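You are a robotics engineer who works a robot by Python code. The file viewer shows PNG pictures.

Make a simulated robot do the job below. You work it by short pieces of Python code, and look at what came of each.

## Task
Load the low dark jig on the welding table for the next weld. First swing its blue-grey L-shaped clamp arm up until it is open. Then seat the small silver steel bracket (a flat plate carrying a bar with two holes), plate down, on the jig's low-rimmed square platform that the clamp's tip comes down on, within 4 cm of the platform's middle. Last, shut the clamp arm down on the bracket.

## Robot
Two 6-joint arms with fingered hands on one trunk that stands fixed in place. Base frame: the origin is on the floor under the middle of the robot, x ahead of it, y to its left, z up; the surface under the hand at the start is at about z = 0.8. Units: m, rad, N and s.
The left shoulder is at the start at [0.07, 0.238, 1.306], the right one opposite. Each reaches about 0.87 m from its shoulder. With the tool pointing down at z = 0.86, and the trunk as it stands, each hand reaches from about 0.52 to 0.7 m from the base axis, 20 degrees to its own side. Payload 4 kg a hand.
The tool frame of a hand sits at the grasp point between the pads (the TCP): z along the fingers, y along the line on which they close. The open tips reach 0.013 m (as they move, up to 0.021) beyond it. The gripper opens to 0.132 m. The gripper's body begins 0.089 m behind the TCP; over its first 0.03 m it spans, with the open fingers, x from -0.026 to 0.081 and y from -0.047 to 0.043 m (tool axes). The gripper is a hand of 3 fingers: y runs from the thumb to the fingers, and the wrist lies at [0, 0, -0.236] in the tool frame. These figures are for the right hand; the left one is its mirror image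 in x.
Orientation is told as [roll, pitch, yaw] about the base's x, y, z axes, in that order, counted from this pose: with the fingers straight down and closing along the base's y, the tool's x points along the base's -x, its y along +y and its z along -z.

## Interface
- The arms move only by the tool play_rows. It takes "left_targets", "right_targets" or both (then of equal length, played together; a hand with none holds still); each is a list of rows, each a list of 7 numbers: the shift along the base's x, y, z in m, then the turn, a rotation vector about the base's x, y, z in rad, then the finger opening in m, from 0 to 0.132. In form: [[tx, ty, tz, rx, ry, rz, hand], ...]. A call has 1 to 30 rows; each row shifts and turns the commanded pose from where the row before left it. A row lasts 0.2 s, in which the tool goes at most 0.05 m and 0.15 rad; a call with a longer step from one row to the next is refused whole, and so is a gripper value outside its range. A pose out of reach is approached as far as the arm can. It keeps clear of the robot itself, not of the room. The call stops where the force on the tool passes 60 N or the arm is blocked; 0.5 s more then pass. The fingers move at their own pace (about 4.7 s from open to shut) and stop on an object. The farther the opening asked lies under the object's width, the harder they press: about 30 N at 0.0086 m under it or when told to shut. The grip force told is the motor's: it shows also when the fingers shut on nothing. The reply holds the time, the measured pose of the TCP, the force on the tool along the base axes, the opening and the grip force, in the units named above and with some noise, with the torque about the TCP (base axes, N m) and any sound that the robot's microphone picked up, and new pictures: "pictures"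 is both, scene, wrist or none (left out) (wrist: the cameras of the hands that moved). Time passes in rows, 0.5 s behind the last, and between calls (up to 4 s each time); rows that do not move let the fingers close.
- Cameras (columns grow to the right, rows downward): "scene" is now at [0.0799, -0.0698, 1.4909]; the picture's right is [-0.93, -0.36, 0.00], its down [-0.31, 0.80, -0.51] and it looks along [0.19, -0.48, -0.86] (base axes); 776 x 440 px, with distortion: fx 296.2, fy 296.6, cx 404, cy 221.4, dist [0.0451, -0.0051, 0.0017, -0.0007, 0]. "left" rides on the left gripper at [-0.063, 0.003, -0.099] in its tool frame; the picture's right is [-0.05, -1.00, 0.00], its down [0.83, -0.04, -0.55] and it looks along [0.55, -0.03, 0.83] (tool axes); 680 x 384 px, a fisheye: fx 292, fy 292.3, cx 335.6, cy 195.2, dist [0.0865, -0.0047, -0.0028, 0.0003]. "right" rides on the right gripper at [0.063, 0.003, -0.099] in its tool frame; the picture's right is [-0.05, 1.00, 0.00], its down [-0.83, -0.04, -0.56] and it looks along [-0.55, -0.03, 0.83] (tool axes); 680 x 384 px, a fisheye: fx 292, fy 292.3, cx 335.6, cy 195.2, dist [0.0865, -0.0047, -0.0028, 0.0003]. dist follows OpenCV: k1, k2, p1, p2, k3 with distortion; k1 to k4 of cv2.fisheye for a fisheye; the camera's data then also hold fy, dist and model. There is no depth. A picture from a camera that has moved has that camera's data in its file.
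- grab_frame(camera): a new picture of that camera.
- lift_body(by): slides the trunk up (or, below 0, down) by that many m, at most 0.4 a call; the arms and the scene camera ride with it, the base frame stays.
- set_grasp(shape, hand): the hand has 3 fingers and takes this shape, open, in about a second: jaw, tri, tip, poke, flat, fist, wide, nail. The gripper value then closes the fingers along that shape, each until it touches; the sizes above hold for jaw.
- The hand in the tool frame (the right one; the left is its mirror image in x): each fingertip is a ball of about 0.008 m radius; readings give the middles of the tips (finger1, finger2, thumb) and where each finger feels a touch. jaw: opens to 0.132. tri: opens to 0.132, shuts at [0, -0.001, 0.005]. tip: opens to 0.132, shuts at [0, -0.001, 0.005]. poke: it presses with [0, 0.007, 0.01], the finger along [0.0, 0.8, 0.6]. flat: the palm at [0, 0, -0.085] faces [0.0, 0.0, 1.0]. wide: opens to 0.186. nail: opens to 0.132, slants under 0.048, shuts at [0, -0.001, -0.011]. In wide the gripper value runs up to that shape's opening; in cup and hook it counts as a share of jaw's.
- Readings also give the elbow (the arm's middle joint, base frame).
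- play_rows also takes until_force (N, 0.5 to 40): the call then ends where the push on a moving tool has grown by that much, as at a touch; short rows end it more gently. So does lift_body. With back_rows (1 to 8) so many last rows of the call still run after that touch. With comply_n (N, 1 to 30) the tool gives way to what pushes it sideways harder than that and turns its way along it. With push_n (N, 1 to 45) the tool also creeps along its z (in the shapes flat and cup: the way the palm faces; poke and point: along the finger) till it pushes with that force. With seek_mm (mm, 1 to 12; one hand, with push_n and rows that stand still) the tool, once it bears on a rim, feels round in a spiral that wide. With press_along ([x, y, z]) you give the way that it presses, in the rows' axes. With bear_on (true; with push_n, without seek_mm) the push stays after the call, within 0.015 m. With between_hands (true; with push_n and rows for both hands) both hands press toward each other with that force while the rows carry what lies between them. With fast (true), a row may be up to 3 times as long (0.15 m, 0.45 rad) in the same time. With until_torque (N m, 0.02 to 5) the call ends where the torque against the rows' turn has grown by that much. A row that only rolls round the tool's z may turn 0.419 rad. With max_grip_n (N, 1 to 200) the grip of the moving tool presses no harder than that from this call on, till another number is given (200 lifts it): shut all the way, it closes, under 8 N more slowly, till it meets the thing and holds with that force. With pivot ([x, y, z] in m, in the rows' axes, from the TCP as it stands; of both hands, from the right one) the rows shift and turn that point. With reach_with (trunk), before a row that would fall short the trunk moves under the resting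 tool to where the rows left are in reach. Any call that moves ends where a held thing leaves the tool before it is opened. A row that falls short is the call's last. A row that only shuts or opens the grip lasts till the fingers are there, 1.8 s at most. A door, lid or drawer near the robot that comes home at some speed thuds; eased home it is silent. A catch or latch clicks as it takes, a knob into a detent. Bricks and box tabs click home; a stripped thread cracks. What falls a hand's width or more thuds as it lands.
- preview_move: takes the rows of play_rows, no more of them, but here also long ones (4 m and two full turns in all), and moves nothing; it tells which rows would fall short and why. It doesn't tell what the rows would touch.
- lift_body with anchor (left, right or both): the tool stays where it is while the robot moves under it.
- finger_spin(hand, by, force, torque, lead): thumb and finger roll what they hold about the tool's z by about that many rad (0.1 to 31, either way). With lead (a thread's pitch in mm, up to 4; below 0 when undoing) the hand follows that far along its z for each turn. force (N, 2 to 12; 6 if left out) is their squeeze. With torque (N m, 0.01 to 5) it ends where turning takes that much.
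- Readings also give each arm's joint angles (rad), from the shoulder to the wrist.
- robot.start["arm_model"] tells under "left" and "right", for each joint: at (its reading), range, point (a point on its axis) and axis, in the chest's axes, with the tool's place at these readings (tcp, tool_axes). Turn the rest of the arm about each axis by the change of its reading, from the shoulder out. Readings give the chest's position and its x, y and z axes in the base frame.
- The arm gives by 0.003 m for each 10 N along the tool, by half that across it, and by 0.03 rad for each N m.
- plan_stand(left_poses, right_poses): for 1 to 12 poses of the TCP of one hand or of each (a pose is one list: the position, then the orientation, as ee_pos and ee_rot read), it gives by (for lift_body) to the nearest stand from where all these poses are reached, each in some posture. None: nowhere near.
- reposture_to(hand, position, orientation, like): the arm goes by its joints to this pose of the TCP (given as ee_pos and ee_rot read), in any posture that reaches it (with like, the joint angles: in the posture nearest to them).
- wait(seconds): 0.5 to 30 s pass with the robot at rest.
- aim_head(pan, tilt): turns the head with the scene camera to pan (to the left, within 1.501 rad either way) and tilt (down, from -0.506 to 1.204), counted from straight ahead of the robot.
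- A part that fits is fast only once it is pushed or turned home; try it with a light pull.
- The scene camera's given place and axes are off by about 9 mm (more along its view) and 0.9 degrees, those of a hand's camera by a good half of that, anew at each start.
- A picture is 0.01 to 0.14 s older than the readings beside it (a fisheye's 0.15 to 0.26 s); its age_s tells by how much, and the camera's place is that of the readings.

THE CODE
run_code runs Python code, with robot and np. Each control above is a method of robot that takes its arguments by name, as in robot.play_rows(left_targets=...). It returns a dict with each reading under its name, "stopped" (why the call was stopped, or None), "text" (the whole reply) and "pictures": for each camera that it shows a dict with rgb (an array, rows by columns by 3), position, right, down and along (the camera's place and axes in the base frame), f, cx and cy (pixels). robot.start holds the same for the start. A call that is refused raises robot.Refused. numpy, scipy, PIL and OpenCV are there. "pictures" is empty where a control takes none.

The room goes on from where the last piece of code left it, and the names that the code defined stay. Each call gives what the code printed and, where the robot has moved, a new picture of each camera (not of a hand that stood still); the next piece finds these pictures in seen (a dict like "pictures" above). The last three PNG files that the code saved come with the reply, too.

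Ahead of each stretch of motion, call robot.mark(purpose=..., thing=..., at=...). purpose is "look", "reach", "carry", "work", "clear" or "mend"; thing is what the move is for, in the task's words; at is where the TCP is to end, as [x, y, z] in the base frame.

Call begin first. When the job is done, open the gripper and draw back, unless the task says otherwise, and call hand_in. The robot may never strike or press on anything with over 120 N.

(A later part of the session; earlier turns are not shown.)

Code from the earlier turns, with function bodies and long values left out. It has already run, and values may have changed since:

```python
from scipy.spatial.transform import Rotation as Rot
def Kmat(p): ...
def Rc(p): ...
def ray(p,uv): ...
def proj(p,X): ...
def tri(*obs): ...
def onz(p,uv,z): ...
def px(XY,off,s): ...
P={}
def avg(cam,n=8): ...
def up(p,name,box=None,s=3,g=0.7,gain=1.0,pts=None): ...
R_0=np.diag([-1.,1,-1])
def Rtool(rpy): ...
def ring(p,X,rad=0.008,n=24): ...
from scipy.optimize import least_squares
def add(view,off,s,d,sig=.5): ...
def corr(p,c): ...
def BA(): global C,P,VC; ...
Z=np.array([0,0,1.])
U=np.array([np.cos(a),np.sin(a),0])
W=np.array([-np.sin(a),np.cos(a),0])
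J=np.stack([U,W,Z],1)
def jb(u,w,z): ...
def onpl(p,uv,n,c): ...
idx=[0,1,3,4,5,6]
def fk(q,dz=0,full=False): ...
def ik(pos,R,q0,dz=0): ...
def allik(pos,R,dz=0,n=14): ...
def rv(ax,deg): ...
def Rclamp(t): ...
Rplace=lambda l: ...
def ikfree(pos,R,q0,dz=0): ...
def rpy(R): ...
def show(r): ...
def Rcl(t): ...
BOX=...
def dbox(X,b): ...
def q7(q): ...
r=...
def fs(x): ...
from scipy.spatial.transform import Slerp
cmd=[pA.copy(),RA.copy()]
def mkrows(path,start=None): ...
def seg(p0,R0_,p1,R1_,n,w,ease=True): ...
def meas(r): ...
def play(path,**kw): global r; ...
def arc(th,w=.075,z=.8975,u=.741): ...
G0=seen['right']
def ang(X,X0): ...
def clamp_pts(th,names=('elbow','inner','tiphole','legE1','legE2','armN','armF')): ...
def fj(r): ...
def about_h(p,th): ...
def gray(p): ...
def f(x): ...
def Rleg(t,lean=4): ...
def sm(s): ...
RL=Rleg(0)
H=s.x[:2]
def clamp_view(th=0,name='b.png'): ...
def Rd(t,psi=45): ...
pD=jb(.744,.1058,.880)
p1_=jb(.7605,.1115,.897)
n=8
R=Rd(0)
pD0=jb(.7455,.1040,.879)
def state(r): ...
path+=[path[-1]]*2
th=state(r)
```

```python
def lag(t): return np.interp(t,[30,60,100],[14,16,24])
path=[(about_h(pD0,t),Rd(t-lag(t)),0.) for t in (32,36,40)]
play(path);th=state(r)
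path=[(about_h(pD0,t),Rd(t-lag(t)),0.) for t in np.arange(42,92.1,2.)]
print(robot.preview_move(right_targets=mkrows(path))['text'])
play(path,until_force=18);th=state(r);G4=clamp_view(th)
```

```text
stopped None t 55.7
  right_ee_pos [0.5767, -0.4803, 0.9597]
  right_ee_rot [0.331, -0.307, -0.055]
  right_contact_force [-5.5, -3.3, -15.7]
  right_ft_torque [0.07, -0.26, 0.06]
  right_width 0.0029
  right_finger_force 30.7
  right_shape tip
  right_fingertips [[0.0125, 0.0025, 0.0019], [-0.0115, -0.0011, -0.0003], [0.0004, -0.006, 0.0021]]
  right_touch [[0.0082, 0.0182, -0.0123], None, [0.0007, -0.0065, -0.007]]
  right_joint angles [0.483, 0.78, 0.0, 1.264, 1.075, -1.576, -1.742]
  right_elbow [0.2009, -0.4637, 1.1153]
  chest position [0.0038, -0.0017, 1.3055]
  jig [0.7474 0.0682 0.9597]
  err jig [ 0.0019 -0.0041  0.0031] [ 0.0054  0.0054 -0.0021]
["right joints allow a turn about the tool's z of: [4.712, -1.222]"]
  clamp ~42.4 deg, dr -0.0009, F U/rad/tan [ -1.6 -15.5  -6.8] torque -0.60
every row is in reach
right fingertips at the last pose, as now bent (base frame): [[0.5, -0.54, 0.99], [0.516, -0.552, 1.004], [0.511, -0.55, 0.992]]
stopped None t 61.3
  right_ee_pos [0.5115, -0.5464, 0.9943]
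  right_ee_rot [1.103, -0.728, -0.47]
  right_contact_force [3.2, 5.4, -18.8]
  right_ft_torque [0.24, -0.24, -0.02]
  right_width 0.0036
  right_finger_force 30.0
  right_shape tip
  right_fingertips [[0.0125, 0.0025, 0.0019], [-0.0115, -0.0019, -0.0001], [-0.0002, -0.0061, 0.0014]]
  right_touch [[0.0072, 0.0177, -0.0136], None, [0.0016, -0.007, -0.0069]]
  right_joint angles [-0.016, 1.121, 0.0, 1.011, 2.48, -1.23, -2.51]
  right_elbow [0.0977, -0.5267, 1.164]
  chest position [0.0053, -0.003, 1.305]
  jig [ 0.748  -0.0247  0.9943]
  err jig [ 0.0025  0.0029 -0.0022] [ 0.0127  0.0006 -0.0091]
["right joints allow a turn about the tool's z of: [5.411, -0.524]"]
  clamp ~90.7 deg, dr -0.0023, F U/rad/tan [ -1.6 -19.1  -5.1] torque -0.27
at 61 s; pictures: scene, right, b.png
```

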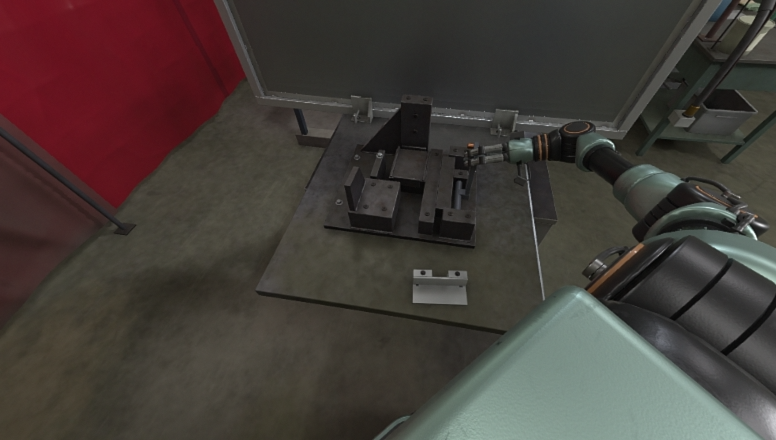

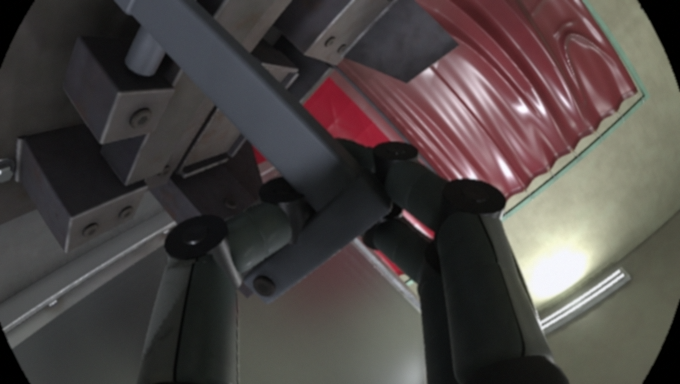

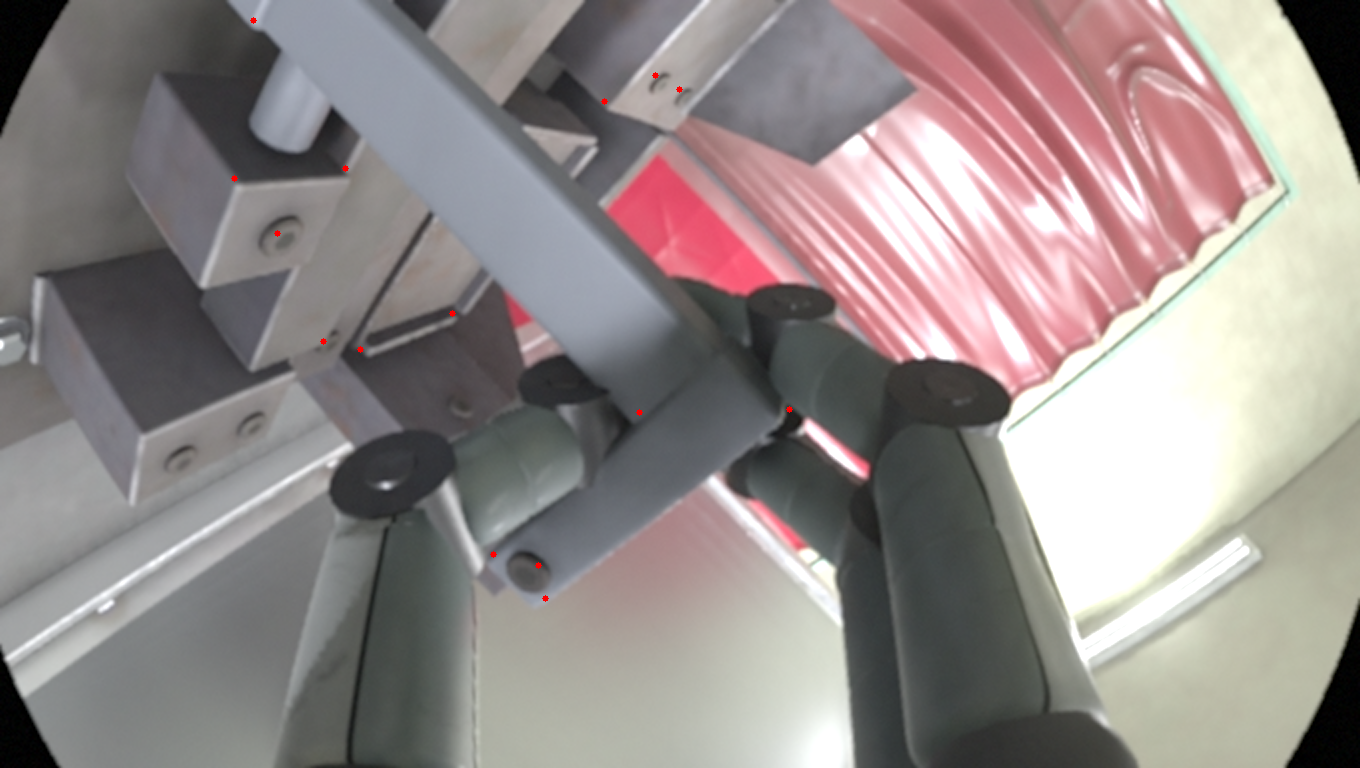

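```python
pD1=jb(.7470,.0985,.879)
def lag(t): return np.interp(t,[30,60,92,116],[14,16,22.4,30])
path=[(about_h(pD1,t),Rd(t-lag(t)),0.) for t in (93,)]
robot.mark(purpose="work",thing="clamp arm",at=about_h(pD1,105).tolist())
play(path);th=state(r)
path=[(about_h(pD1,t),Rd(t-lag(t)),0.) for t in np.arange(94.5,112.6,1.5)]
print(robot.preview_move(right_targets=mkrows(path))['text'])
play(path,until_force=12);th=state(r);G4=clamp_view(th)
```

```text
stopped None t 61.9
  right_ee_pos [0.5089, -0.5482, 0.9931]
  right_ee_rot [1.113, -0.734, -0.472]
  right_contact_force [2.4, 4.7, -10.3]
  right_ft_torque [0.18, -0.22, -0.1]
  right_width 0.0035
  right_finger_force 30.0
  right_shape tip
  right_fingertips [[0.0125, 0.0025, 0.0019], [-0.0124, -0.0015, 0.0005], [-0.0001, -0.0051, 0.0011]]
  right_touch [[0.008, 0.018, -0.0146], None, [0.0009, -0.0062, -0.0061]]
  right_joint angles [0.021, 1.098, 0.0, 0.967, 2.456, -1.269, -2.522]
  right_elbow [0.1038, -0.5245, 1.1629]
  chest position [0.0052, -0.001, 1.3049]
  jig [ 0.7475 -0.0278  0.9931]
  err jig [0.0005 0.0016 0.0023] [ 0.0098 -0.0027 -0.0044]
["right joints allow a turn about the tool's z of: [5.411, -0.349]"]
  clamp ~92.2 deg, dr -0.0033, F U/rad/tan [ -1.6 -10.7  -4.2] torque -0.22
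every row is in reach
right fingertips at the last pose, as now bent (base frame): [[0.474, -0.568, 0.974], [0.488, -0.582, 0.989], [0.484, -0.579, 0.977]]
stopped stopped in row 10 (right hand): the force on the tool changed by as much as was asked; the commanded pose now lies on the row's line, as far along as the tool got t 64.4
  right_ee_pos [0.4975, -0.5612, 0.9901]
  right_ee_rot [1.324, -0.774, -0.619]
  right_contact_force [2.1, 6.9, -11.4]
  right_ft_torque [0.15, -0.16, -0.1]
  right_width 0.0025
  right_finger_force 29.9
  right_shape tip
  right_fingertips [[0.0121, 0.0028, 0.0022], [-0.0124, -0.0015, 0.0005], [0.0005, -0.0043, 0.0011]]
  right_touch [[0.0081, 0.0193, -0.0144], None, [-0.0001, -0.0045, -0.0058]]
  right_joint angles [0.131, 1.012, 0.0, 0.745, 2.506, -1.44, -2.649]
  right_elbow [0.123, -0.5077, 1.1394]
  chest position [0.0029, -0.0003, 1.304]
  jig [ 0.7486 -0.045   0.9901]
  err jig [0.0016 0.0226 0.0096] [-0.0641 -0.0037 -0.0073]
["right joints allow a turn about the tool's z of: [5.585, -0.349]", "stopped in row 10 (right hand): the force on the tool changed by as much as was asked; the commanded pose now lies on the row's line, as far along as the tool got"]
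  clamp ~100.7 deg, dr -0.0037, F U/rad/tan [ -3.4 -12.5  -3.7] torque -0.22
at 64 s; pictures: scene, right, b.png
```

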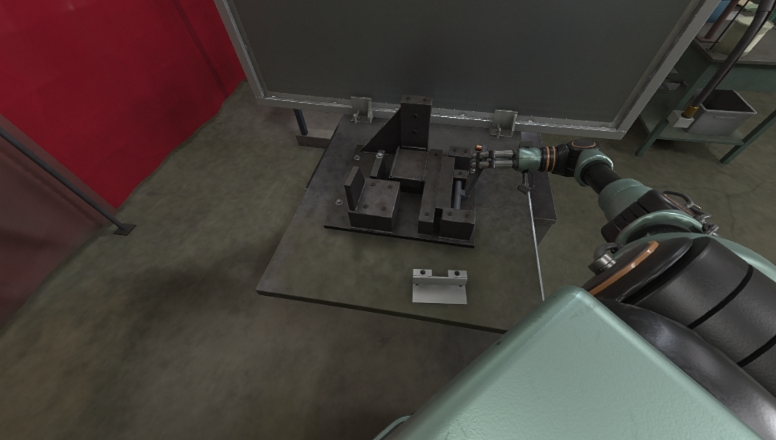

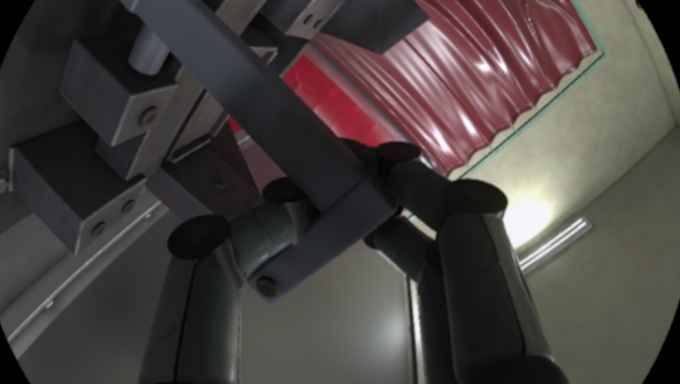

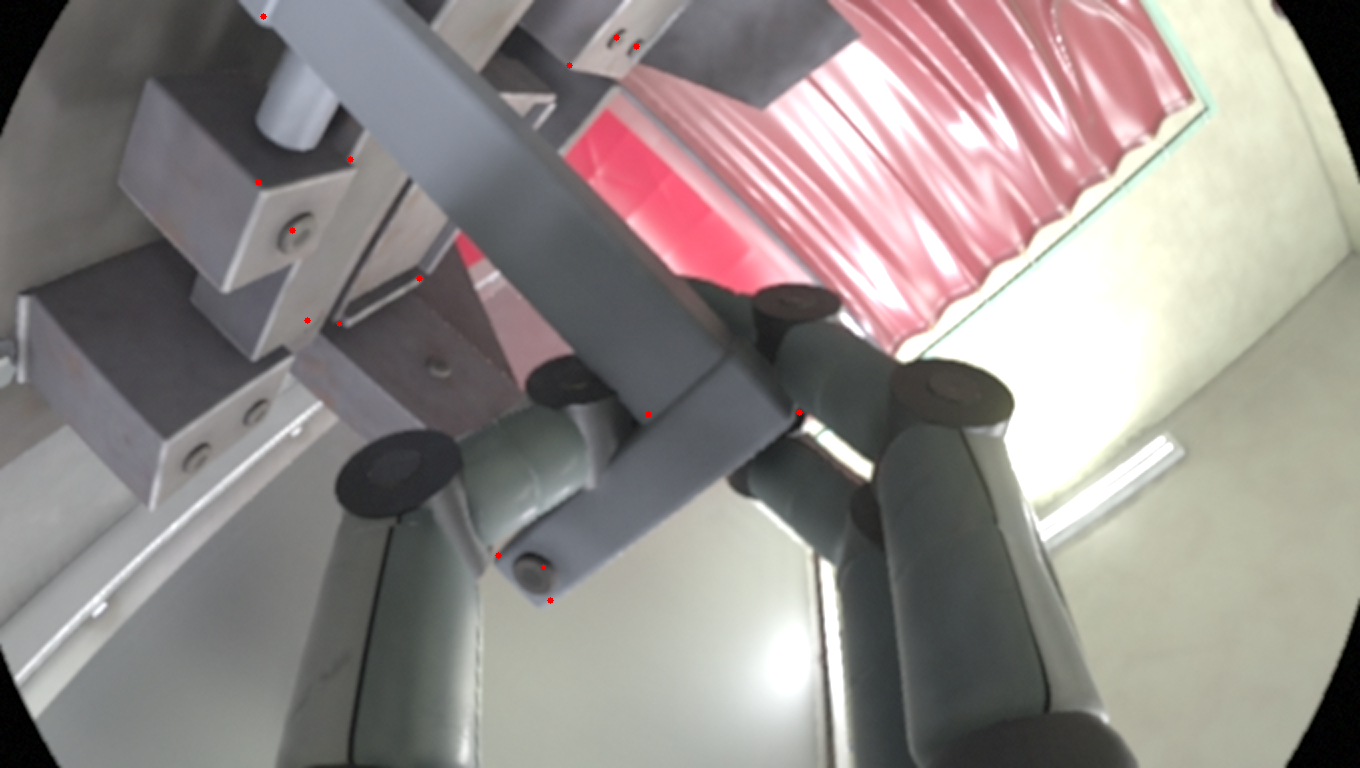

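```python
# finger geometry from the first grip picture
cg=corr(G0,C['right']);Rt=Rtool([-0.004,-0.195,-2.356]);pt=np.array([0.577,-0.4704,0.8962])
for uv in((425,151),(498,199)): print('joint',(onpl(cg,uv,Rt[:,0],pt@Rt[:,0]+.0215)-pt)@Rt)
e1=(P['topFL']-P['topFR'])+(P['topNL']-P['topNR'])+(P['plL']-P['plR']);e1[2]=0;e1/=np.linalg.norm(e1)
nb=np.cross(e1,Z);print('normal',np.degrees(np.arctan2(nb[1],nb[0])))
B=np.stack([-e1,nb,Z],1)   # bracket axes that become U,W,Z
bn=['holeL','holeR','plL','plR','topFL','topFR','topNL','topNR','nFL','nFR','nNL','nNR']
b0=(P['nNL']+P['nNR']+P['topNL']+P['topNR'])/4;print(b0)
BP={k:(P[k]-b0)@B for k in bn}
for k in bn: print(k,BP[k])
Rb=B@J.T
def Rpl(l,yaw=0): return rv(Z,yaw)@rv(W,-l)@rv(Z,-45)@R_0
for l in(30,35,40):
  for yaw in(-4,0):
    R=J.T@Rpl(l,yaw);ext=[]
    for x in(.012,-.012):
        for s in np.linspace(0,1,21):
            c=R@(np.array([x,.009,.0045])+s*np.array([0,.019,-.010]))
            dy=max(0,c[1]-.0215)
            if dy<.008: rr=np.sqrt(.008**2-dy**2);ext+=[c[0]-rr,c[0]+rr]
    print(l,yaw,min(ext),max(ext),max(ext)-min(ext))
for dz in(.05,.08,.11):
  for nm,p,R,q0 in(('pick',b0-Z*.01,Rb@Rpl(35),[.1,.1,1.5,-.4,-1.8,.5]),('lift',b0+Z*.04,Rb@Rpl(35),[.1,.1,1.5,-.4,-1.8,.5]),('mid',jb(.56,.08,.955),rv(Z,-50)@Rpl(35),[.1,.1,1.5,-.4,-1.8,0]),('mid2',jb(.7,.13,.955),rv(Z,-15)@Rpl(35),[.1,.1,1.5,-.4,-1.8,-.5]),('place',jb(.845,.142,.897),Rpl(35),[.8,.3,.8,0,-1.2,-1]),('press',jb(.745,.102,.91),Rpl(6),[.8,.3,.8,0,-1.2,-1]),('push',about_h(jb(.745,.102,.912),100),rv(U,55)@Rpl(6),[.1,1,1,2,-1.2,-1.5])):
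    q,e=ikfree(p,R,q0,dz);print(dz,nm,np.round(q,2),round(e,4),fk(q,dz,True)[2][2])
```

```text
joint [ 0.0215  0.0303 -0.0156]
joint [ 0.0215  0.0421 -0.0441]
normal -37.623781603396324
[ 0.3492 -0.3397  0.8378]
holeL [-0.0424  0.0114  0.0012]
holeR [0.0416 0.0115 0.0012]
plL [-0.0661 -0.0508 -0.0345]
plR [ 0.0661 -0.0505 -0.0347]
topFL [-0.0664  0.0212  0.    ]
topFR [ 0.0668  0.021  -0.0002]
topNL [-0.0657 -0.0029 -0.0002]
topNR [ 0.0659 -0.0029  0.0002]
nFL [-0.0198  0.0212 -0.0002]
nFR [ 0.0195  0.0213 -0.0003]
nNL [-0.0198  0.0031  0.0001]
nNR [0.0197 0.0027 0.    ]
30 -4 -0.017905237541378616 0.021239317089906985 0.039144554631285605
30 0 -0.01969855234341126 0.020642304845413267 0.040340857188824526
35 -4 -0.017532816456419145 0.021008494385061388 0.03854131084148053
35 0 -0.0193679462841223 0.020410918495047614 0.03977886477916991
40 -4 -0.01708140003264091 0.02068344718316953 0.03776484721581044
40 0 -0.018972894176756357 0.020085077561017167 0.03905797173777352
0.05 pick [ 0.05 -0.01  1.57 -0.53 -1.97  0.54] 0.0 [ 0.1154 -0.2327  1.0373]
0.05 lift [ 0.05 -0.02  1.72 -0.57 -2.1   0.45] 0.0 [ 0.1168 -0.232   1.0375]
0.05 mid [ 0.2  -0.12  1.78 -0.78 -1.94 -0.2 ] 0.0 [ 0.163  -0.2002  1.05  ]
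0.05 mid2 [ 0.37  0.14  1.55 -0.38 -1.57 -0.62] 0.0 [ 0.2119 -0.2806  1.0703]
0.05 place [ 0.74  0.29  0.72 -0.17 -0.98 -0.87] 0.0 [ 0.2992 -0.3281  1.149 ]
0.05 press [ 0.65  0.4   0.99  0.26 -1.59 -1.  ] 0.0 [ 0.2738 -0.3608  1.1396]
0.05 push [-0.23  1.21  1.09  2.43 -1.02 -1.73] 0.0 [ 0.0739 -0.5373  1.2397]
0.08 pick [ 0.06 -0.01  1.46 -0.51 -1.88  0.59] 0.0 [ 0.1184 -0.2331  1.0678]
0.08 lift [ 0.05 -0.01  1.63 -0.54 -2.02  0.5 ] 0.0 [ 0.115  -0.2325  1.0673]
0.08 mid [ 0.17 -0.11  1.72 -0.75 -1.87 -0.13] 0.0 [ 0.1554 -0.2027  1.0775]
0.08 mid2 [ 0.35  0.13  1.48 -0.39 -1.5  -0.58] 0.0 [ 0.2063 -0.2782  1.0973]
0.08 place [ 0.8   0.27  0.52 -0.21 -0.84 -0.83] 0.0 [ 0.312  -0.3234  1.1919]
0.08 press [ 0.66  0.38  0.89  0.24 -1.5  -1.02] 0.0 [ 0.276  -0.3555  1.1687]
0.08 push [-0.11  1.1   0.99  2.28 -1.08 -1.74] 0.0 [ 0.0834 -0.5228  1.2381]
0.11 pick [ 0.08 -0.01  1.34 -0.5  -1.8   0.64] 0.0 [ 0.1246 -0.2335  1.0988]
0.11 lift [ 0.05 -0.01  1.53 -0.52 -1.94  0.56] 0.0 [ 0.116  -0.2329  1.0974]
0.11 mid [ 0.16 -0.1   1.64 -0.73 -1.8  -0.07] 0.0 [ 0.1502 -0.2051  1.1059]
0.11 mid2 [ 0.33  0.12  1.4  -0.4  -1.41 -0.55] 0.0 [ 0.2031 -0.2757  1.1254]
0.11 place [ 0.92  0.26  0.19 -0.31 -0.62 -0.75] 0.0051 [ 0.3348 -0.3196  1.2525]
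0.11 press [ 0.68  0.36  0.77  0.23 -1.39 -1.04] 0.0 [ 0.2819 -0.3499  1.2015]
0.11 push [-0.01  1.01  0.87  2.18 -1.14 -1.8 ] 0.0 [ 0.0986 -0.5079  1.2441]
at 64 s; pictures: none, as the robot has not moved
```

```python
p0,Ra=cmd[0].copy(),cmd[1].copy()
pw=jb(.740,-.088,.990);Rw=Rd(69)
robot.mark(purpose="clear",thing="clamp arm",at=pw.tolist())
p1_=p0+jb(0,.002,-.005)
path=[(p1_,Ra,0.),(p1_,Ra,.038)]+seg(p1_,Ra,pw-Z*.003,Rw,7,.05)
print(robot.preview_move(right_targets=mkrows(path))['text'])
play(path);fj(r);cmd[:]=meas(r);G4=clamp_view(100)
```

```text
every row is in reach
right fingertips at the last pose, as now bent (base frame): [[0.451, -0.578, 0.98], [0.468, -0.59, 0.993], [0.461, -0.588, 0.983]]
stopped None t 67.6
  right_ee_pos [0.459, -0.585, 0.9862]
  right_ee_rot [1.069, -0.718, -0.435]
  right_contact_force [0.2, 0.9, -0.2]
  right_ft_torque [0.04, -0.02, -0.03]
  right_width 0.0504
  right_finger_force 0.1
  right_shape tip
  right_fingertips [[0.0116, 0.0334, 0.0047], [-0.0115, 0.033, 0.0054], [-0.0007, -0.0345, 0.0036]]
  right_joint angles [-0.086, 1.173, 0.0, 0.871, 2.56, -1.363, -2.621]
  right_elbow [0.0883, -0.5311, 1.1791]
  chest position [0.0029, -0.001, 1.3064]
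  jig [ 0.7382 -0.0891  0.9862]
  err jig [-0.0018 -0.0011 -0.0008] [-0.0042  0.0017  0.0034]
["right joints allow a turn about the tool's z of: [5.585, -0.349]"]
  F jig [-0.495   0.7778 -0.2   ] T jig [ 0.0424  0.0141 -0.03  ]
at 68 s; pictures: scene, right, b.png
```

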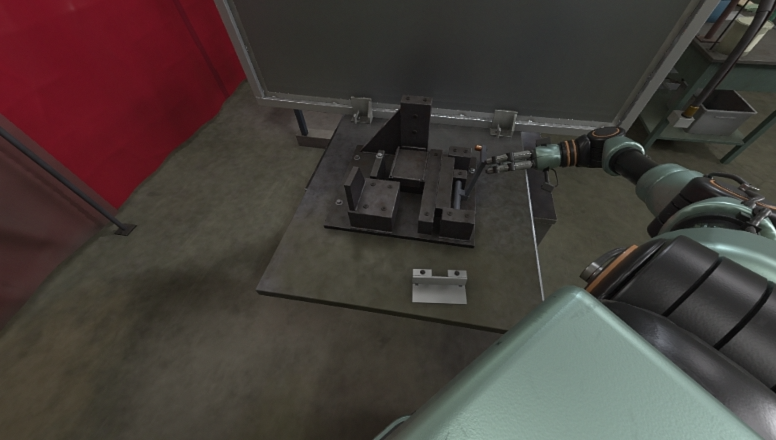

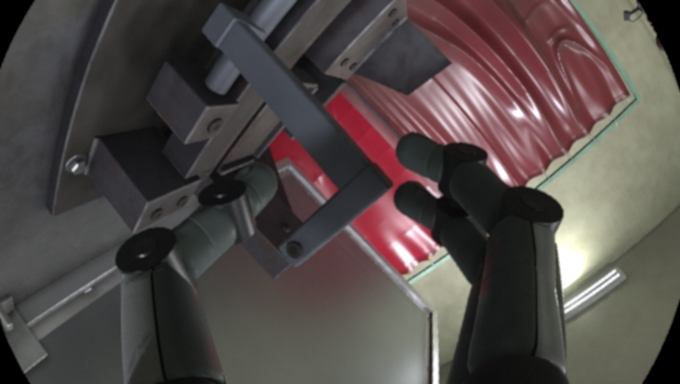

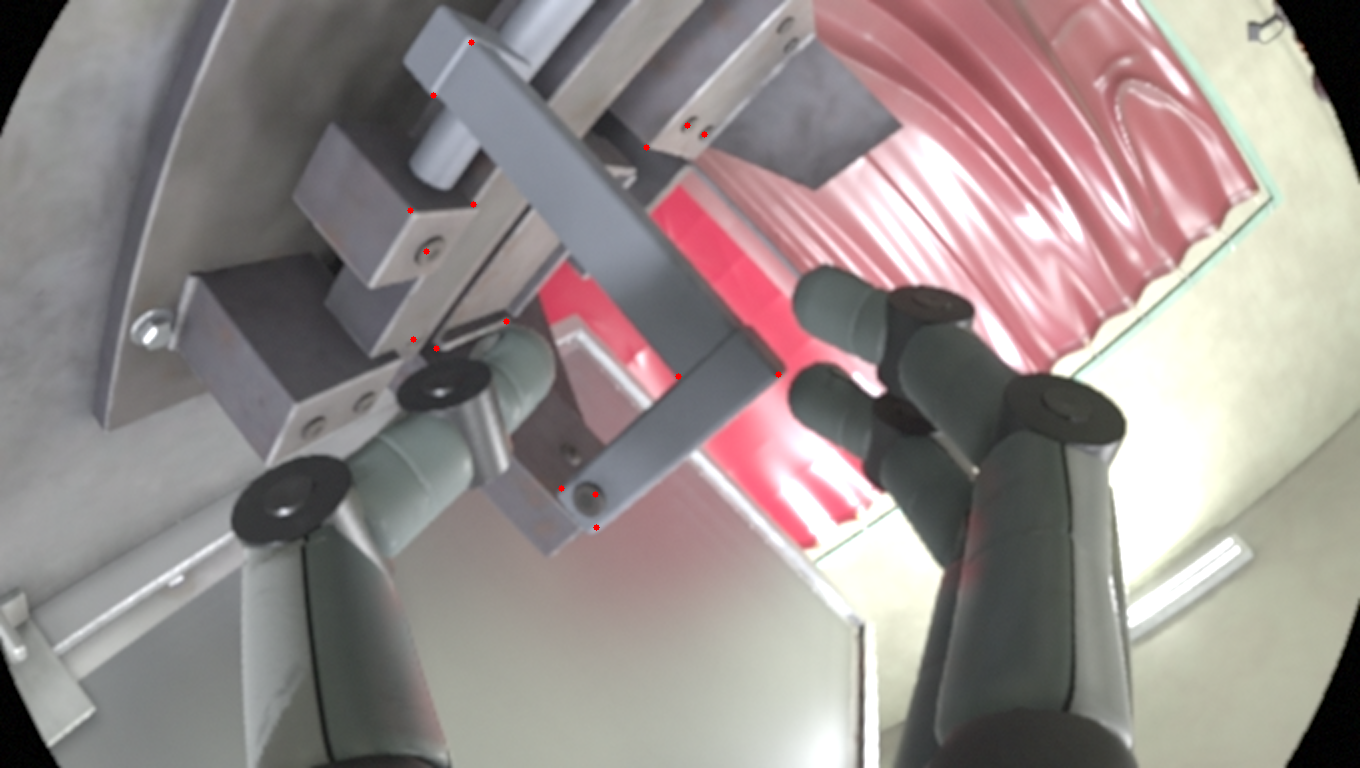

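```python
Rrel=J.T@Rpl(37,-3)      # tool axes in bracket axes
Rpick=B@Rrel
off=np.array([-.0012,0,-.0100])  # TCP in bracket axes
for t in([.012,.0095,.0045],[-.012,.0095,.0045],[0,-.0105,.004]): print(off+Rrel@t)
ppick=b0+B@off
ppre=ppick+Z*.036
p0,Ra=cmd[0].copy(),cmd[1].copy()
d=Rot.from_matrix(Rpick@Ra.T).as_rotvec();print(np.linalg.norm(d))
def bez(ps,s):
    ps=[np.array(p) for p in ps]
    while len(ps)>1: ps=[a+(b-a)*s for a,b in zip(ps,ps[1:])]
    return ps[0]
BOX['clamp']=((.73,-.07,.87),(.80,-.015,1.012));BOX['table']=((.3,-.3,.7),(1.2,.5,.80))
HP2=np.array([[x,y,z] for x in(-.024,.024) for y,z in((.042,.013),(-.042,.013),(.062,-.04),(-.062,-.04),(.047,-.1),(-.047,-.1))]+[[.085,y,z] for y in(-.02,.02) for z in(-.085,-.125)])
cps=[p0,p0+jb(-.10,-.01,0),ppre+Z*.08,ppre]
for dz in(0,.085):
    q=np.array(r['right_joint angles'])[idx]
    for s in np.linspace(0,1,11):
        p=bez(cps,s);R=Rot.from_rotvec(d*s).as_matrix()@Ra;q,e=ikfree(p,R,q,dz);X=p+HP2@R.T
        print(dz,round(s,1),p@J,np.round(q,2),round(e,4),[round(float(dbox(X,BOX[k])),3) for k in('clamp','jig','table')])
```

```text
[-0.0076  0.0098 -0.0208]
[ 0.0116  0.0088 -0.0064]
[ 0.0007 -0.0106 -0.0132]
2.6084403526037483
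0 0.0 [ 0.7382 -0.0891  0.9862] [-0.07  1.16  0.86  2.54 -1.37 -2.62] 0.0 [0.011, 0.035, 0.138]
0 0.1 [ 0.7069 -0.0888  0.9849] [-0.86  1.57  1.2   3.49 -1.02 -2.95] 0.023 [0.024, 0.037, 0.137]
0 0.2 [ 0.6737 -0.0828  0.9811] [-0.97  1.57  1.32  3.72 -0.89 -3.05] 0.0667 [0.033, 0.034, 0.134]
0 0.3 [ 0.6399 -0.0726  0.9749] [-1.14  1.57  1.86  4.97 -0.8  -4.26] 0.0956 [0.063, 0.026, 0.129]
0 0.4 [ 0.6066 -0.0593  0.9661] [-0.89  1.57  2.32  6.13 -1.09 -5.2 ] 0.0692 [0.095, 0.019, 0.123]
0 0.5 [ 0.5751 -0.0443  0.955 ] [-0.79  1.57  2.42  6.42 -1.22 -5.24] 0.0297 [0.118, 0.033, 0.115]
0 0.6 [ 0.5466 -0.0291  0.9414] [-0.51  0.96  2.45  6.48 -1.55 -5.74] 0.0 [0.14, 0.051, 0.105]
0 0.7 [ 0.5224 -0.0149  0.9255] [-0.27  0.26  2.36  6.   -1.87 -6.22] 0.0 [0.16, 0.043, 0.092]
0 0.8 [ 0.5035 -0.0031  0.9072] [-0.14 -0.01  2.2   5.67 -1.96 -6.27] 0.0 [0.177, 0.048, 0.077]
0 0.9 [0.4913 0.0049 0.8866] [-0.02 -0.07  2.    5.57 -2.08 -6.11] 0.0 [0.188, 0.061, 0.059]
0 1.0 [0.487  0.0079 0.8638] [ 0.1  -0.02  1.76  5.65 -2.22 -5.87] 0.0 [0.184, 0.052, 0.039]
0.085 0.0 [ 0.7382 -0.0891  0.9862] [ 0.48  0.91  0.19  2.02 -1.63 -2.88] 0.0013 [0.011, 0.035, 0.138]
0.085 0.1 [ 0.7069 -0.0888  0.9849] [ 1.2   1.   -0.78  1.51 -1.43 -3.26] 0.0 [0.024, 0.037, 0.137]
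0.085 0.2 [ 0.6737 -0.0828  0.9811] [ 1.52  1.13 -1.2   1.46 -1.06 -3.42] 0.0 [0.033, 0.034, 0.134]
0.085 0.3 [ 0.6399 -0.0726  0.9749] [ 1.7   1.21 -1.51  1.72 -0.76 -3.7 ] 0.0 [0.063, 0.026, 0.129]
0.085 0.4 [ 0.6066 -0.0593  0.9661] [ 1.7   1.08 -1.73  2.34 -0.76 -4.04] 0.0 [0.095, 0.019, 0.123]
0.085 0.5 [ 0.5751 -0.0443  0.955 ] [ 1.64  0.76 -1.85  2.9  -0.9  -4.04] 0.0 [0.118, 0.033, 0.115]
0.085 0.6 [ 0.5466 -0.0291  0.9414] [ 1.61  0.4  -1.86  3.41 -0.87 -3.91] 0.0 [0.14, 0.051, 0.105]
0.085 0.7 [ 0.5224 -0.0149  0.9255] [ 1.6   0.13 -1.78  3.93 -0.68 -3.94] 0.0 [0.16, 0.043, 0.092]
0.085 0.8 [ 0.5035 -0.0031  0.9072] [ 1.58 -0.01 -1.62  4.61 -0.55 -4.3 ] 0.0 [0.177, 0.048, 0.077]
0.085 0.9 [0.4913 0.0049 0.8866] [ 1.51 -0.04 -1.4   5.24 -0.63 -4.73] 0.0 [0.188, 0.061, 0.059]
0.085 1.0 [0.487  0.0079 0.8638] [ 1.4  -0.02 -1.14  5.63 -0.84 -4.97] 0.0 [0.184, 0.052, 0.039]
at 68 s; pictures: none, as the robot has not moved
```

```python
qa=np.array(r['right_joint angles'])[idx];qa,_=ikfree(p0,Ra,qa,0)
qb,_=ikfree(ppre,Rpick,[.1,.1,1.5,-.4,-1.8,.5],.085);print(qb)
cps=[p0,p0+jb(-.12,-.015,.03),ppre+Z*.09,ppre]
def trans(s): return bez(cps,s),fk(qa+(qb-qa)*s)[1]
for dz in(0,.085):
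    Rp=Ra
    for s in np.linspace(0,1,11):
        p,R=trans(s);q,e=ikfree(p,R,qa+(qb-qa)*s,dz);X=p+HP2@R.T
        print(dz,round(s,1),p@J,np.round(q,2),round(e,4),[round(float(dbox(X,BOX[k])),3) for k in('clamp','jig','table')],round(Rot.from_matrix(R@Rp.T).magnitude(),2));Rp=R
```

```text
[ 0.0808 -0.0176  1.5144 -0.542  -1.9965  0.5875]
0 0.0 [ 0.7382 -0.0891  0.9862] [-0.07  1.16  0.86  2.54 -1.37 -2.62] 0.0 [0.011, 0.035, 0.138] 0.0
0 0.1 [ 0.702  -0.09    0.9925] [-0.07  1.23  0.95  2.38 -1.49 -2.22] 0.0 [0.014, 0.045, 0.144] 0.38
0 0.2 [ 0.666  -0.0848  0.9936] [-0.03  1.24  1.07  2.19 -1.61 -1.83] 0.0 [0.04, 0.047, 0.152] 0.36
0 0.3 [ 0.631  -0.0748  0.99  ] [ 0.02  1.22  1.21  1.99 -1.72 -1.43] 0.0 [0.078, 0.042, 0.146] 0.34
0 0.4 [ 0.598  -0.0614  0.982 ] [ 0.09  1.14  1.38  1.77 -1.85 -1.03] 0.0 [0.081, 0.039, 0.143] 0.33
0 0.5 [ 0.5676 -0.0462  0.97  ] [ 0.15  1.01  1.54  1.52 -2.   -0.64] 0.0 [0.093, 0.042, 0.142] 0.33
0 0.6 [ 0.5409 -0.0306  0.9544] [ 0.19  0.82  1.68  1.23 -2.19 -0.29] 0.0 [0.118, 0.041, 0.125] 0.34
0 0.7 [ 0.5186 -0.0159  0.9356] [ 0.2   0.6   1.79  0.82 -2.37 -0.05] 0.0 [0.146, 0.044, 0.103] 0.36
0 0.8 [ 0.5016 -0.0036  0.9139] [ 0.18  0.35  1.85  0.26 -2.46  0.03] 0.0 [0.169, 0.038, 0.082] 0.39
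0 0.9 [0.4908 0.0048 0.8899] [ 0.14  0.13  1.84 -0.29 -2.38  0.12] 0.0 [0.176, 0.042, 0.057] 0.42
0 1.0 [0.487  0.0079 0.8638] [ 0.1  -0.02  1.76 -0.64 -2.22  0.42] 0.0 [0.184, 0.052, 0.039] 0.45
0.085 0.0 [ 0.7382 -0.0891  0.9862] [ 0.48  0.91  0.19  2.02 -1.63 -2.88] 0.0013 [0.011, 0.035, 0.138] 0.0
0.085 0.1 [ 0.702  -0.09    0.9925] [ 0.25  0.98  0.58  2.   -1.63 -2.38] 0.0 [0.014, 0.045, 0.144] 0.38
0.085 0.2 [ 0.666  -0.0848  0.9936] [ 0.18  1.    0.81  1.88 -1.69 -1.97] 0.0 [0.04, 0.047, 0.152] 0.36
0.085 0.3 [ 0.631  -0.0748  0.99  ] [ 0.14  1.    1.01  1.72 -1.76 -1.58] 0.0 [0.078, 0.042, 0.146] 0.34
0.085 0.4 [ 0.598  -0.0614  0.982 ] [ 0.13  0.94  1.21  1.52 -1.84 -1.18] 0.0 [0.081, 0.039, 0.143] 0.33
0.085 0.5 [ 0.5676 -0.0462  0.97  ] [ 0.14  0.84  1.38  1.29 -1.95 -0.81] 0.0 [0.093, 0.042, 0.142] 0.33
0.085 0.6 [ 0.5409 -0.0306  0.9544] [ 0.14  0.69  1.53  0.99 -2.08 -0.47] 0.0 [0.118, 0.041, 0.125] 0.34
0.085 0.7 [ 0.5186 -0.0159  0.9356] [ 0.14  0.49  1.62  0.6  -2.19 -0.22] 0.0 [0.146, 0.044, 0.103] 0.36
0.085 0.8 [ 0.5016 -0.0036  0.9139] [ 0.12  0.29  1.66  0.15 -2.21 -0.03] 0.0 [0.169, 0.038, 0.082] 0.39
0.085 0.9 [0.4908 0.0048 0.8899] [ 0.09  0.11  1.63 -0.25 -2.13  0.21] 0.0 [0.176, 0.042, 0.057] 0.42
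0.085 1.0 [0.487  0.0079 0.8638] [ 0.08 -0.02  1.51 -0.54 -2.    0.59] 0.0 [0.184, 0.052, 0.039] 0.45
at 68 s; pictures: none, as the robot has not moved
```

```python
DZ=.10
print('place',ikfree(jb(.845,.145,.894),J@Rrel,[.8,.3,.8,0,-1.2,-1],DZ))
qb,_=ikfree(ppre,Rpick,qb,DZ);print(qb)
def wristpath(pos,qw,q0,dz):
    s=least_squares(lambda a:fk(np.r_[a,qw],dz)[0]-pos,q0[:3]);return np.r_[s.x,qw],np.linalg.norm(s.fun)
def blend(pa,Ra,qa,pb,Rb_,qb,cps,n,w,dz,ease=.5,verbose=True,HPx=None):
    qa,_=ikfree(pa,Ra,qa,dz);qb,_=ikfree(pb,Rb_,qb,dz);out=[];q=qa;Rp=Ra;pp=pa
    for i in range(1,n+1):
        s=i/n;s=(1-ease)*s+ease*sm(s)
        p=bez([pa]+cps+[pb],s);q,e=wristpath(p,(qa+(qb-qa)*s)[3:],q,dz);R=fk(q,dz)[1];R=Rot.from_matrix(R).as_matrix()
        if i==n: R=Rb_
        X=p+(HP2 if HPx is None else HPx)@R.T
        if verbose and (i%3==0): print(i,p@J,np.round(q,2),round(e,4),[round(float(dbox(X,BOX[k])),3) for k in('clamp','jig','table','upright')],round(Rot.from_matrix(R@Rp.T).magnitude(),3),round(np.linalg.norm(p-pp),3))
        out.append((p,R,w));Rp=R;pp=p
    return out
pa=p0+Z*DZ
path=blend(pa,Ra,qa,ppre,Rpick,qb,[pa+jb(-.09,.01,-.05),ppre+Z*.06],30,.056,DZ,ease=.3)
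assert max(np.linalg.norm(x[3:6]) for x in mkrows(path,[pa,Ra]))<.15
robot.mark(purpose="reach",thing="bracket",at=ppick.tolist())
r=robot.lift_body(by=DZ);show(r);cmd[:]=meas(r)
print(robot.preview_move(right_targets=mkrows(path))['text'])
```

```text
place (array([ 0.9268,  0.2412,  0.1873, -0.4103, -0.6424, -0.6219]), np.float64(0.003618942538552063))
[ 0.0852 -0.0169  1.4616 -0.5306 -1.955   0.6144]
3 [ 0.7159 -0.0854  1.0733] [-0.05  1.2   0.95  2.3  -1.41 -2.36] 0.0 [0.034, 0.121, 0.226, 0.238] 0.096 0.01
6 [ 0.6869 -0.078   1.0556] [-0.02  1.2   1.11  2.02 -1.47 -2.06] 0.0 [0.015, 0.11, 0.213, 0.26] 0.103 0.013
9 [ 0.6527 -0.0668  1.0332] [-0.01  1.17  1.34  1.7  -1.53 -1.73] 0.0 [0.04, 0.095, 0.201, 0.286] 0.102 0.015
12 [ 0.6157 -0.0526  1.0071] [-0.04  1.08  1.61  1.36 -1.59 -1.37] 0.0 [0.059, 0.075, 0.181, 0.308] 0.093 0.016
15 [ 0.5789 -0.0368  0.9787] [-0.1   0.93  1.84  1.01 -1.66 -1.  ] 0.0 [0.101, 0.056, 0.162, 0.34] 0.099 0.016
18 [ 0.5456 -0.0215  0.95  ] [-0.16  0.72  1.97  0.65 -1.73 -0.63] 0.0 [0.156, 0.043, 0.134, 0.365] 0.135 0.015
21 [ 0.5187 -0.0084  0.9227] [-0.18  0.47  2.    0.31 -1.79 -0.27] 0.0 [0.177, 0.043, 0.104, 0.369] 0.161 0.013
24 [0.5    0.0011 0.8986] [-0.14  0.24  1.92 -0.   -1.85  0.06] 0.0 [0.18, 0.051, 0.077, 0.372] 0.156 0.01
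27 [0.4899 0.0064 0.8788] [-0.05  0.08  1.74 -0.29 -1.91  0.36] 0.0 [0.181, 0.05, 0.055, 0.379] 0.133 0.007
30 [0.487  0.0079 0.8638] [ 0.09 -0.02  1.46 -0.53 -1.96  0.61] 0.0 [0.184, 0.052, 0.039, 0.381] 0.11 0.004
Traceback (most recent call last):
  File "code40", line 19, in <module>
    assert max(np.linalg.norm(x[3:6]) for x in mkrows(path,[pa,Ra]))<.15
           ^^^^^^^^^^^^^^^^^^^^^^^^^^^^^^^^^^^^^^^^^^^^^^^^^^^^^^^^^^^^^
AssertionError
at 68 s; pictures: none, as the robot has not moved
```

```python
DZ=.07
print('place',ikfree(jb(.845,.145,.894),J@Rrel,[.8,.3,.8,0,-1.2,-1],DZ))
print('pick',ikfree(ppick,Rpick,qb,DZ))
Rpre=rv([0,1,0],-5)@Rpick
qb,_=ikfree(ppre,Rpre,qb,DZ);print(qb)
def resample(path,start,n,ramp=3):
    pts=[(start[0],start[1],path[0][2])]+path
    L=np.r_[0,np.cumsum([np.hypot(np.linalg.norm(b[0]-a[0])/.03,Rot.from_matrix(b[1]@a[1].T).magnitude()/.14) for a,b in zip(pts,pts[1:])])]
    v=np.array([min(1,(i+1)/(ramp+1),(n-i)/(ramp+1)) for i in range(n)]);t=np.minimum(np.cumsum(v)/v.sum()*L[-1],L[-1])
    sl=Slerp(L,Rot.from_matrix([a[1] for a in pts]));X=np.array([a[0] for a in pts]);w=[a[2] for a in pts]
    return [(np.array([np.interp(x,L,X[:,k]) for k in range(3)]),sl(x).as_matrix(),float(np.interp(x,L,w))) for x in t]
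pa=p0+Z*DZ
path=blend(pa,Ra,qa,ppre,Rpre,qb,[pa+jb(-.09,-.02,-.02),ppre+Z*.07],30,.056,DZ,ease=0)
path=resample(path,[pa,Ra],30)
print(max(np.linalg.norm(x[3:6]) for x in mkrows(path,[pa,Ra])))
assert max(np.linalg.norm(x[3:6]) for x in mkrows(path,[pa,Ra]))<.15
robot.mark(purpose="reach",thing="bracket",at=ppick.tolist())
r=robot.lift_body(by=DZ);show(r);cmd[:]=meas(r)
print(robot.preview_move(right_targets=mkrows(path))['text'])
```

```text
place (array([ 0.7877,  0.2539,  0.5464, -0.2931, -0.8628, -0.7328]), np.float64(3.0046053300100127e-13))
pick (array([ 0.0877, -0.0166,  1.4396, -0.5265, -1.9381,  0.625 ]), np.float64(7.539048465556364e-09))
[ 0.0257 -0.0199  1.6483 -0.5433 -1.9879  0.5898]
3 [ 0.7093 -0.0912  1.0478] [-0.06  1.24  1.01  2.23 -1.43 -2.3 ] 0.0 [0.018, 0.101, 0.202, 0.247] 0.122 0.011
6 [ 0.6775 -0.0867  1.0352] [-0.04  1.27  1.22  1.93 -1.49 -1.98] 0.0 [0.021, 0.099, 0.197, 0.273] 0.109 0.012
9 [ 0.6443 -0.077   1.019 ] [-0.05  1.24  1.48  1.62 -1.55 -1.66] 0.0 [0.048, 0.085, 0.191, 0.293] 0.096 0.013
12 [ 0.6109 -0.0636  1.    ] [-0.08  1.17  1.74  1.31 -1.62 -1.33] 0.0 [0.063, 0.074, 0.18, 0.312] 0.081 0.014
15 [ 0.5789 -0.0481  0.9787] [-0.14  1.04  1.96  1.   -1.68 -1.01] 0.0 [0.1, 0.061, 0.163, 0.342] 0.085 0.014
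18 [ 0.5495 -0.032   0.956 ] [-0.2   0.84  2.09  0.69 -1.74 -0.69] 0.0 [0.145, 0.046, 0.136, 0.37] 0.119 0.013
21 [ 0.5243 -0.0168  0.9324] [-0.23  0.6   2.14  0.38 -1.8  -0.37] 0.0 [0.177, 0.046, 0.112, 0.375] 0.153 0.012
24 [ 0.5045 -0.0041  0.9087] [-0.2   0.34  2.09  0.07 -1.86 -0.05] 0.0 [0.181, 0.049, 0.09, 0.377] 0.166 0.011
27 [0.4916 0.0047 0.8856] [-0.12  0.12  1.95 -0.23 -1.93  0.27] 0.0 [0.184, 0.056, 0.065, 0.38] 0.159 0.009
30 [0.487  0.0079 0.8638] [ 0.03 -0.02  1.65 -0.54 -1.99  0.59] 0.0 [0.187, 0.055, 0.037, 0.382] 0.152 0.007
0.1469478704036003
stopped None t 69.0
  right_ee_pos [0.4589, -0.5857, 1.0546]
  right_ee_rot [1.067, -0.718, -0.435]
  right_contact_force [-0.2, 0.4, -0.7]
  right_ft_torque [-0.02, 0.02, -0.01]
  right_width 0.0504
  right_finger_force 0.0
  right_shape tip
  right_fingertips [[0.0116, 0.0334, 0.0047], [-0.0115, 0.033, 0.0054], [-0.0007, -0.0345, 0.0036]]
  right_joint angles [-0.075, 1.166, 0.0, 0.86, 2.548, -1.368, -2.621]
  right_elbow [0.093, -0.5328, 1.2478]
  chest position [0.0028, -0.0012, 1.3768]
  jig [ 0.7386 -0.0897  1.0546]
every row is in reach
right fingertips at the last pose, as now bent (base frame): [[0.381, -0.355, 0.857], [0.367, -0.369, 0.87], [0.324, -0.318, 0.86]]
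at 69 s; pictures: scene, right, left
```

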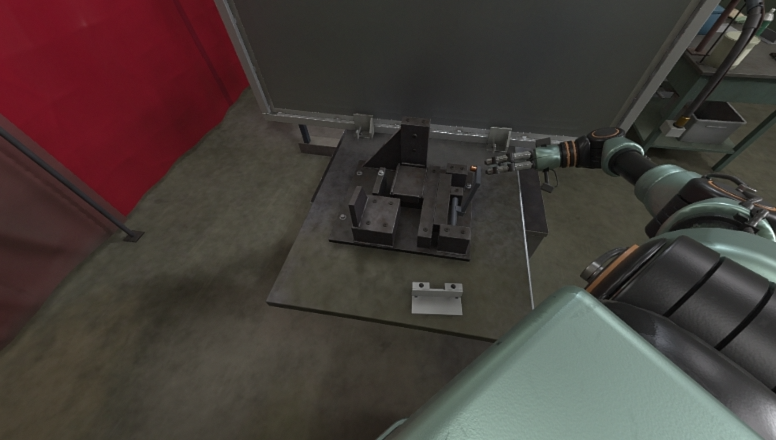

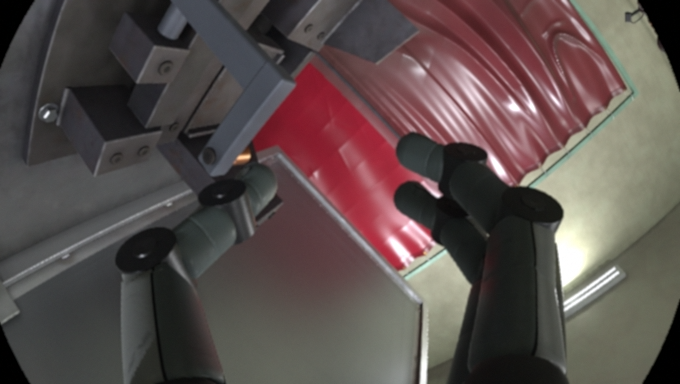

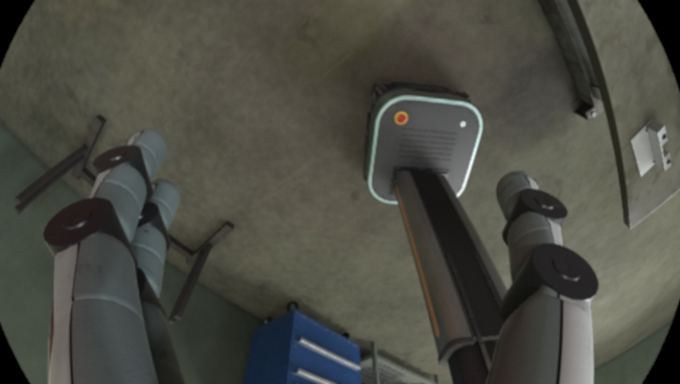

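```python
path=[(p+jb(0,-.006,.008)*np.sin(np.pi*min(1,(i+1)/14)),R,w) for i,(p,R,w) in enumerate(path)]
print(robot.preview_move(right_targets=mkrows(path))['text'])
play(path);fj(r)
G5=avg('right',8)
up(G5,'b.png',(100,40,580,384),3,gain=1.1,pts=proj(corr(G5,C['right']),[P[k] for k in bn]))
```

```text
every row is in reach
right fingertips at the last pose, as now bent (base frame): [[0.381, -0.355, 0.857], [0.368, -0.369, 0.87], [0.324, -0.318, 0.86]]
stopped None t 76.1
  right_ee_pos [0.3514, -0.3392, 0.8651]
  right_ee_rot [0.078, -0.582, -2.325]
  right_contact_force [-0.5, 0.4, 0.6]
  right_ft_torque [0.01, -0.02, 0.02]
  right_width 0.0555
  right_finger_force 0.0
  right_shape tip
  right_fingertips [[0.0123, 0.0363, 0.0047], [-0.0113, 0.0358, 0.0045], [0.0001, -0.0369, 0.0033]]
  right_joint angles [0.023, -0.016, 0.0, 1.665, -0.536, -1.993, 0.585]
  right_elbow [0.1103, -0.2301, 1.0568]
  chest position [0.0024, 0.0006, 1.376]
  jig [0.4883 0.0086 0.8651]
  err jig [0.0013 0.0007 0.0013] [ 0.0054  0.0015 -0.    ]
["right joints allow a turn about the tool's z of: [2.269, -3.491]"]
  F jig [-0.6364 -0.0707  0.6   ] T jig [ 0.0212 -0.0071  0.02  ]
at 76 s; pictures: scene, right, b.png
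```

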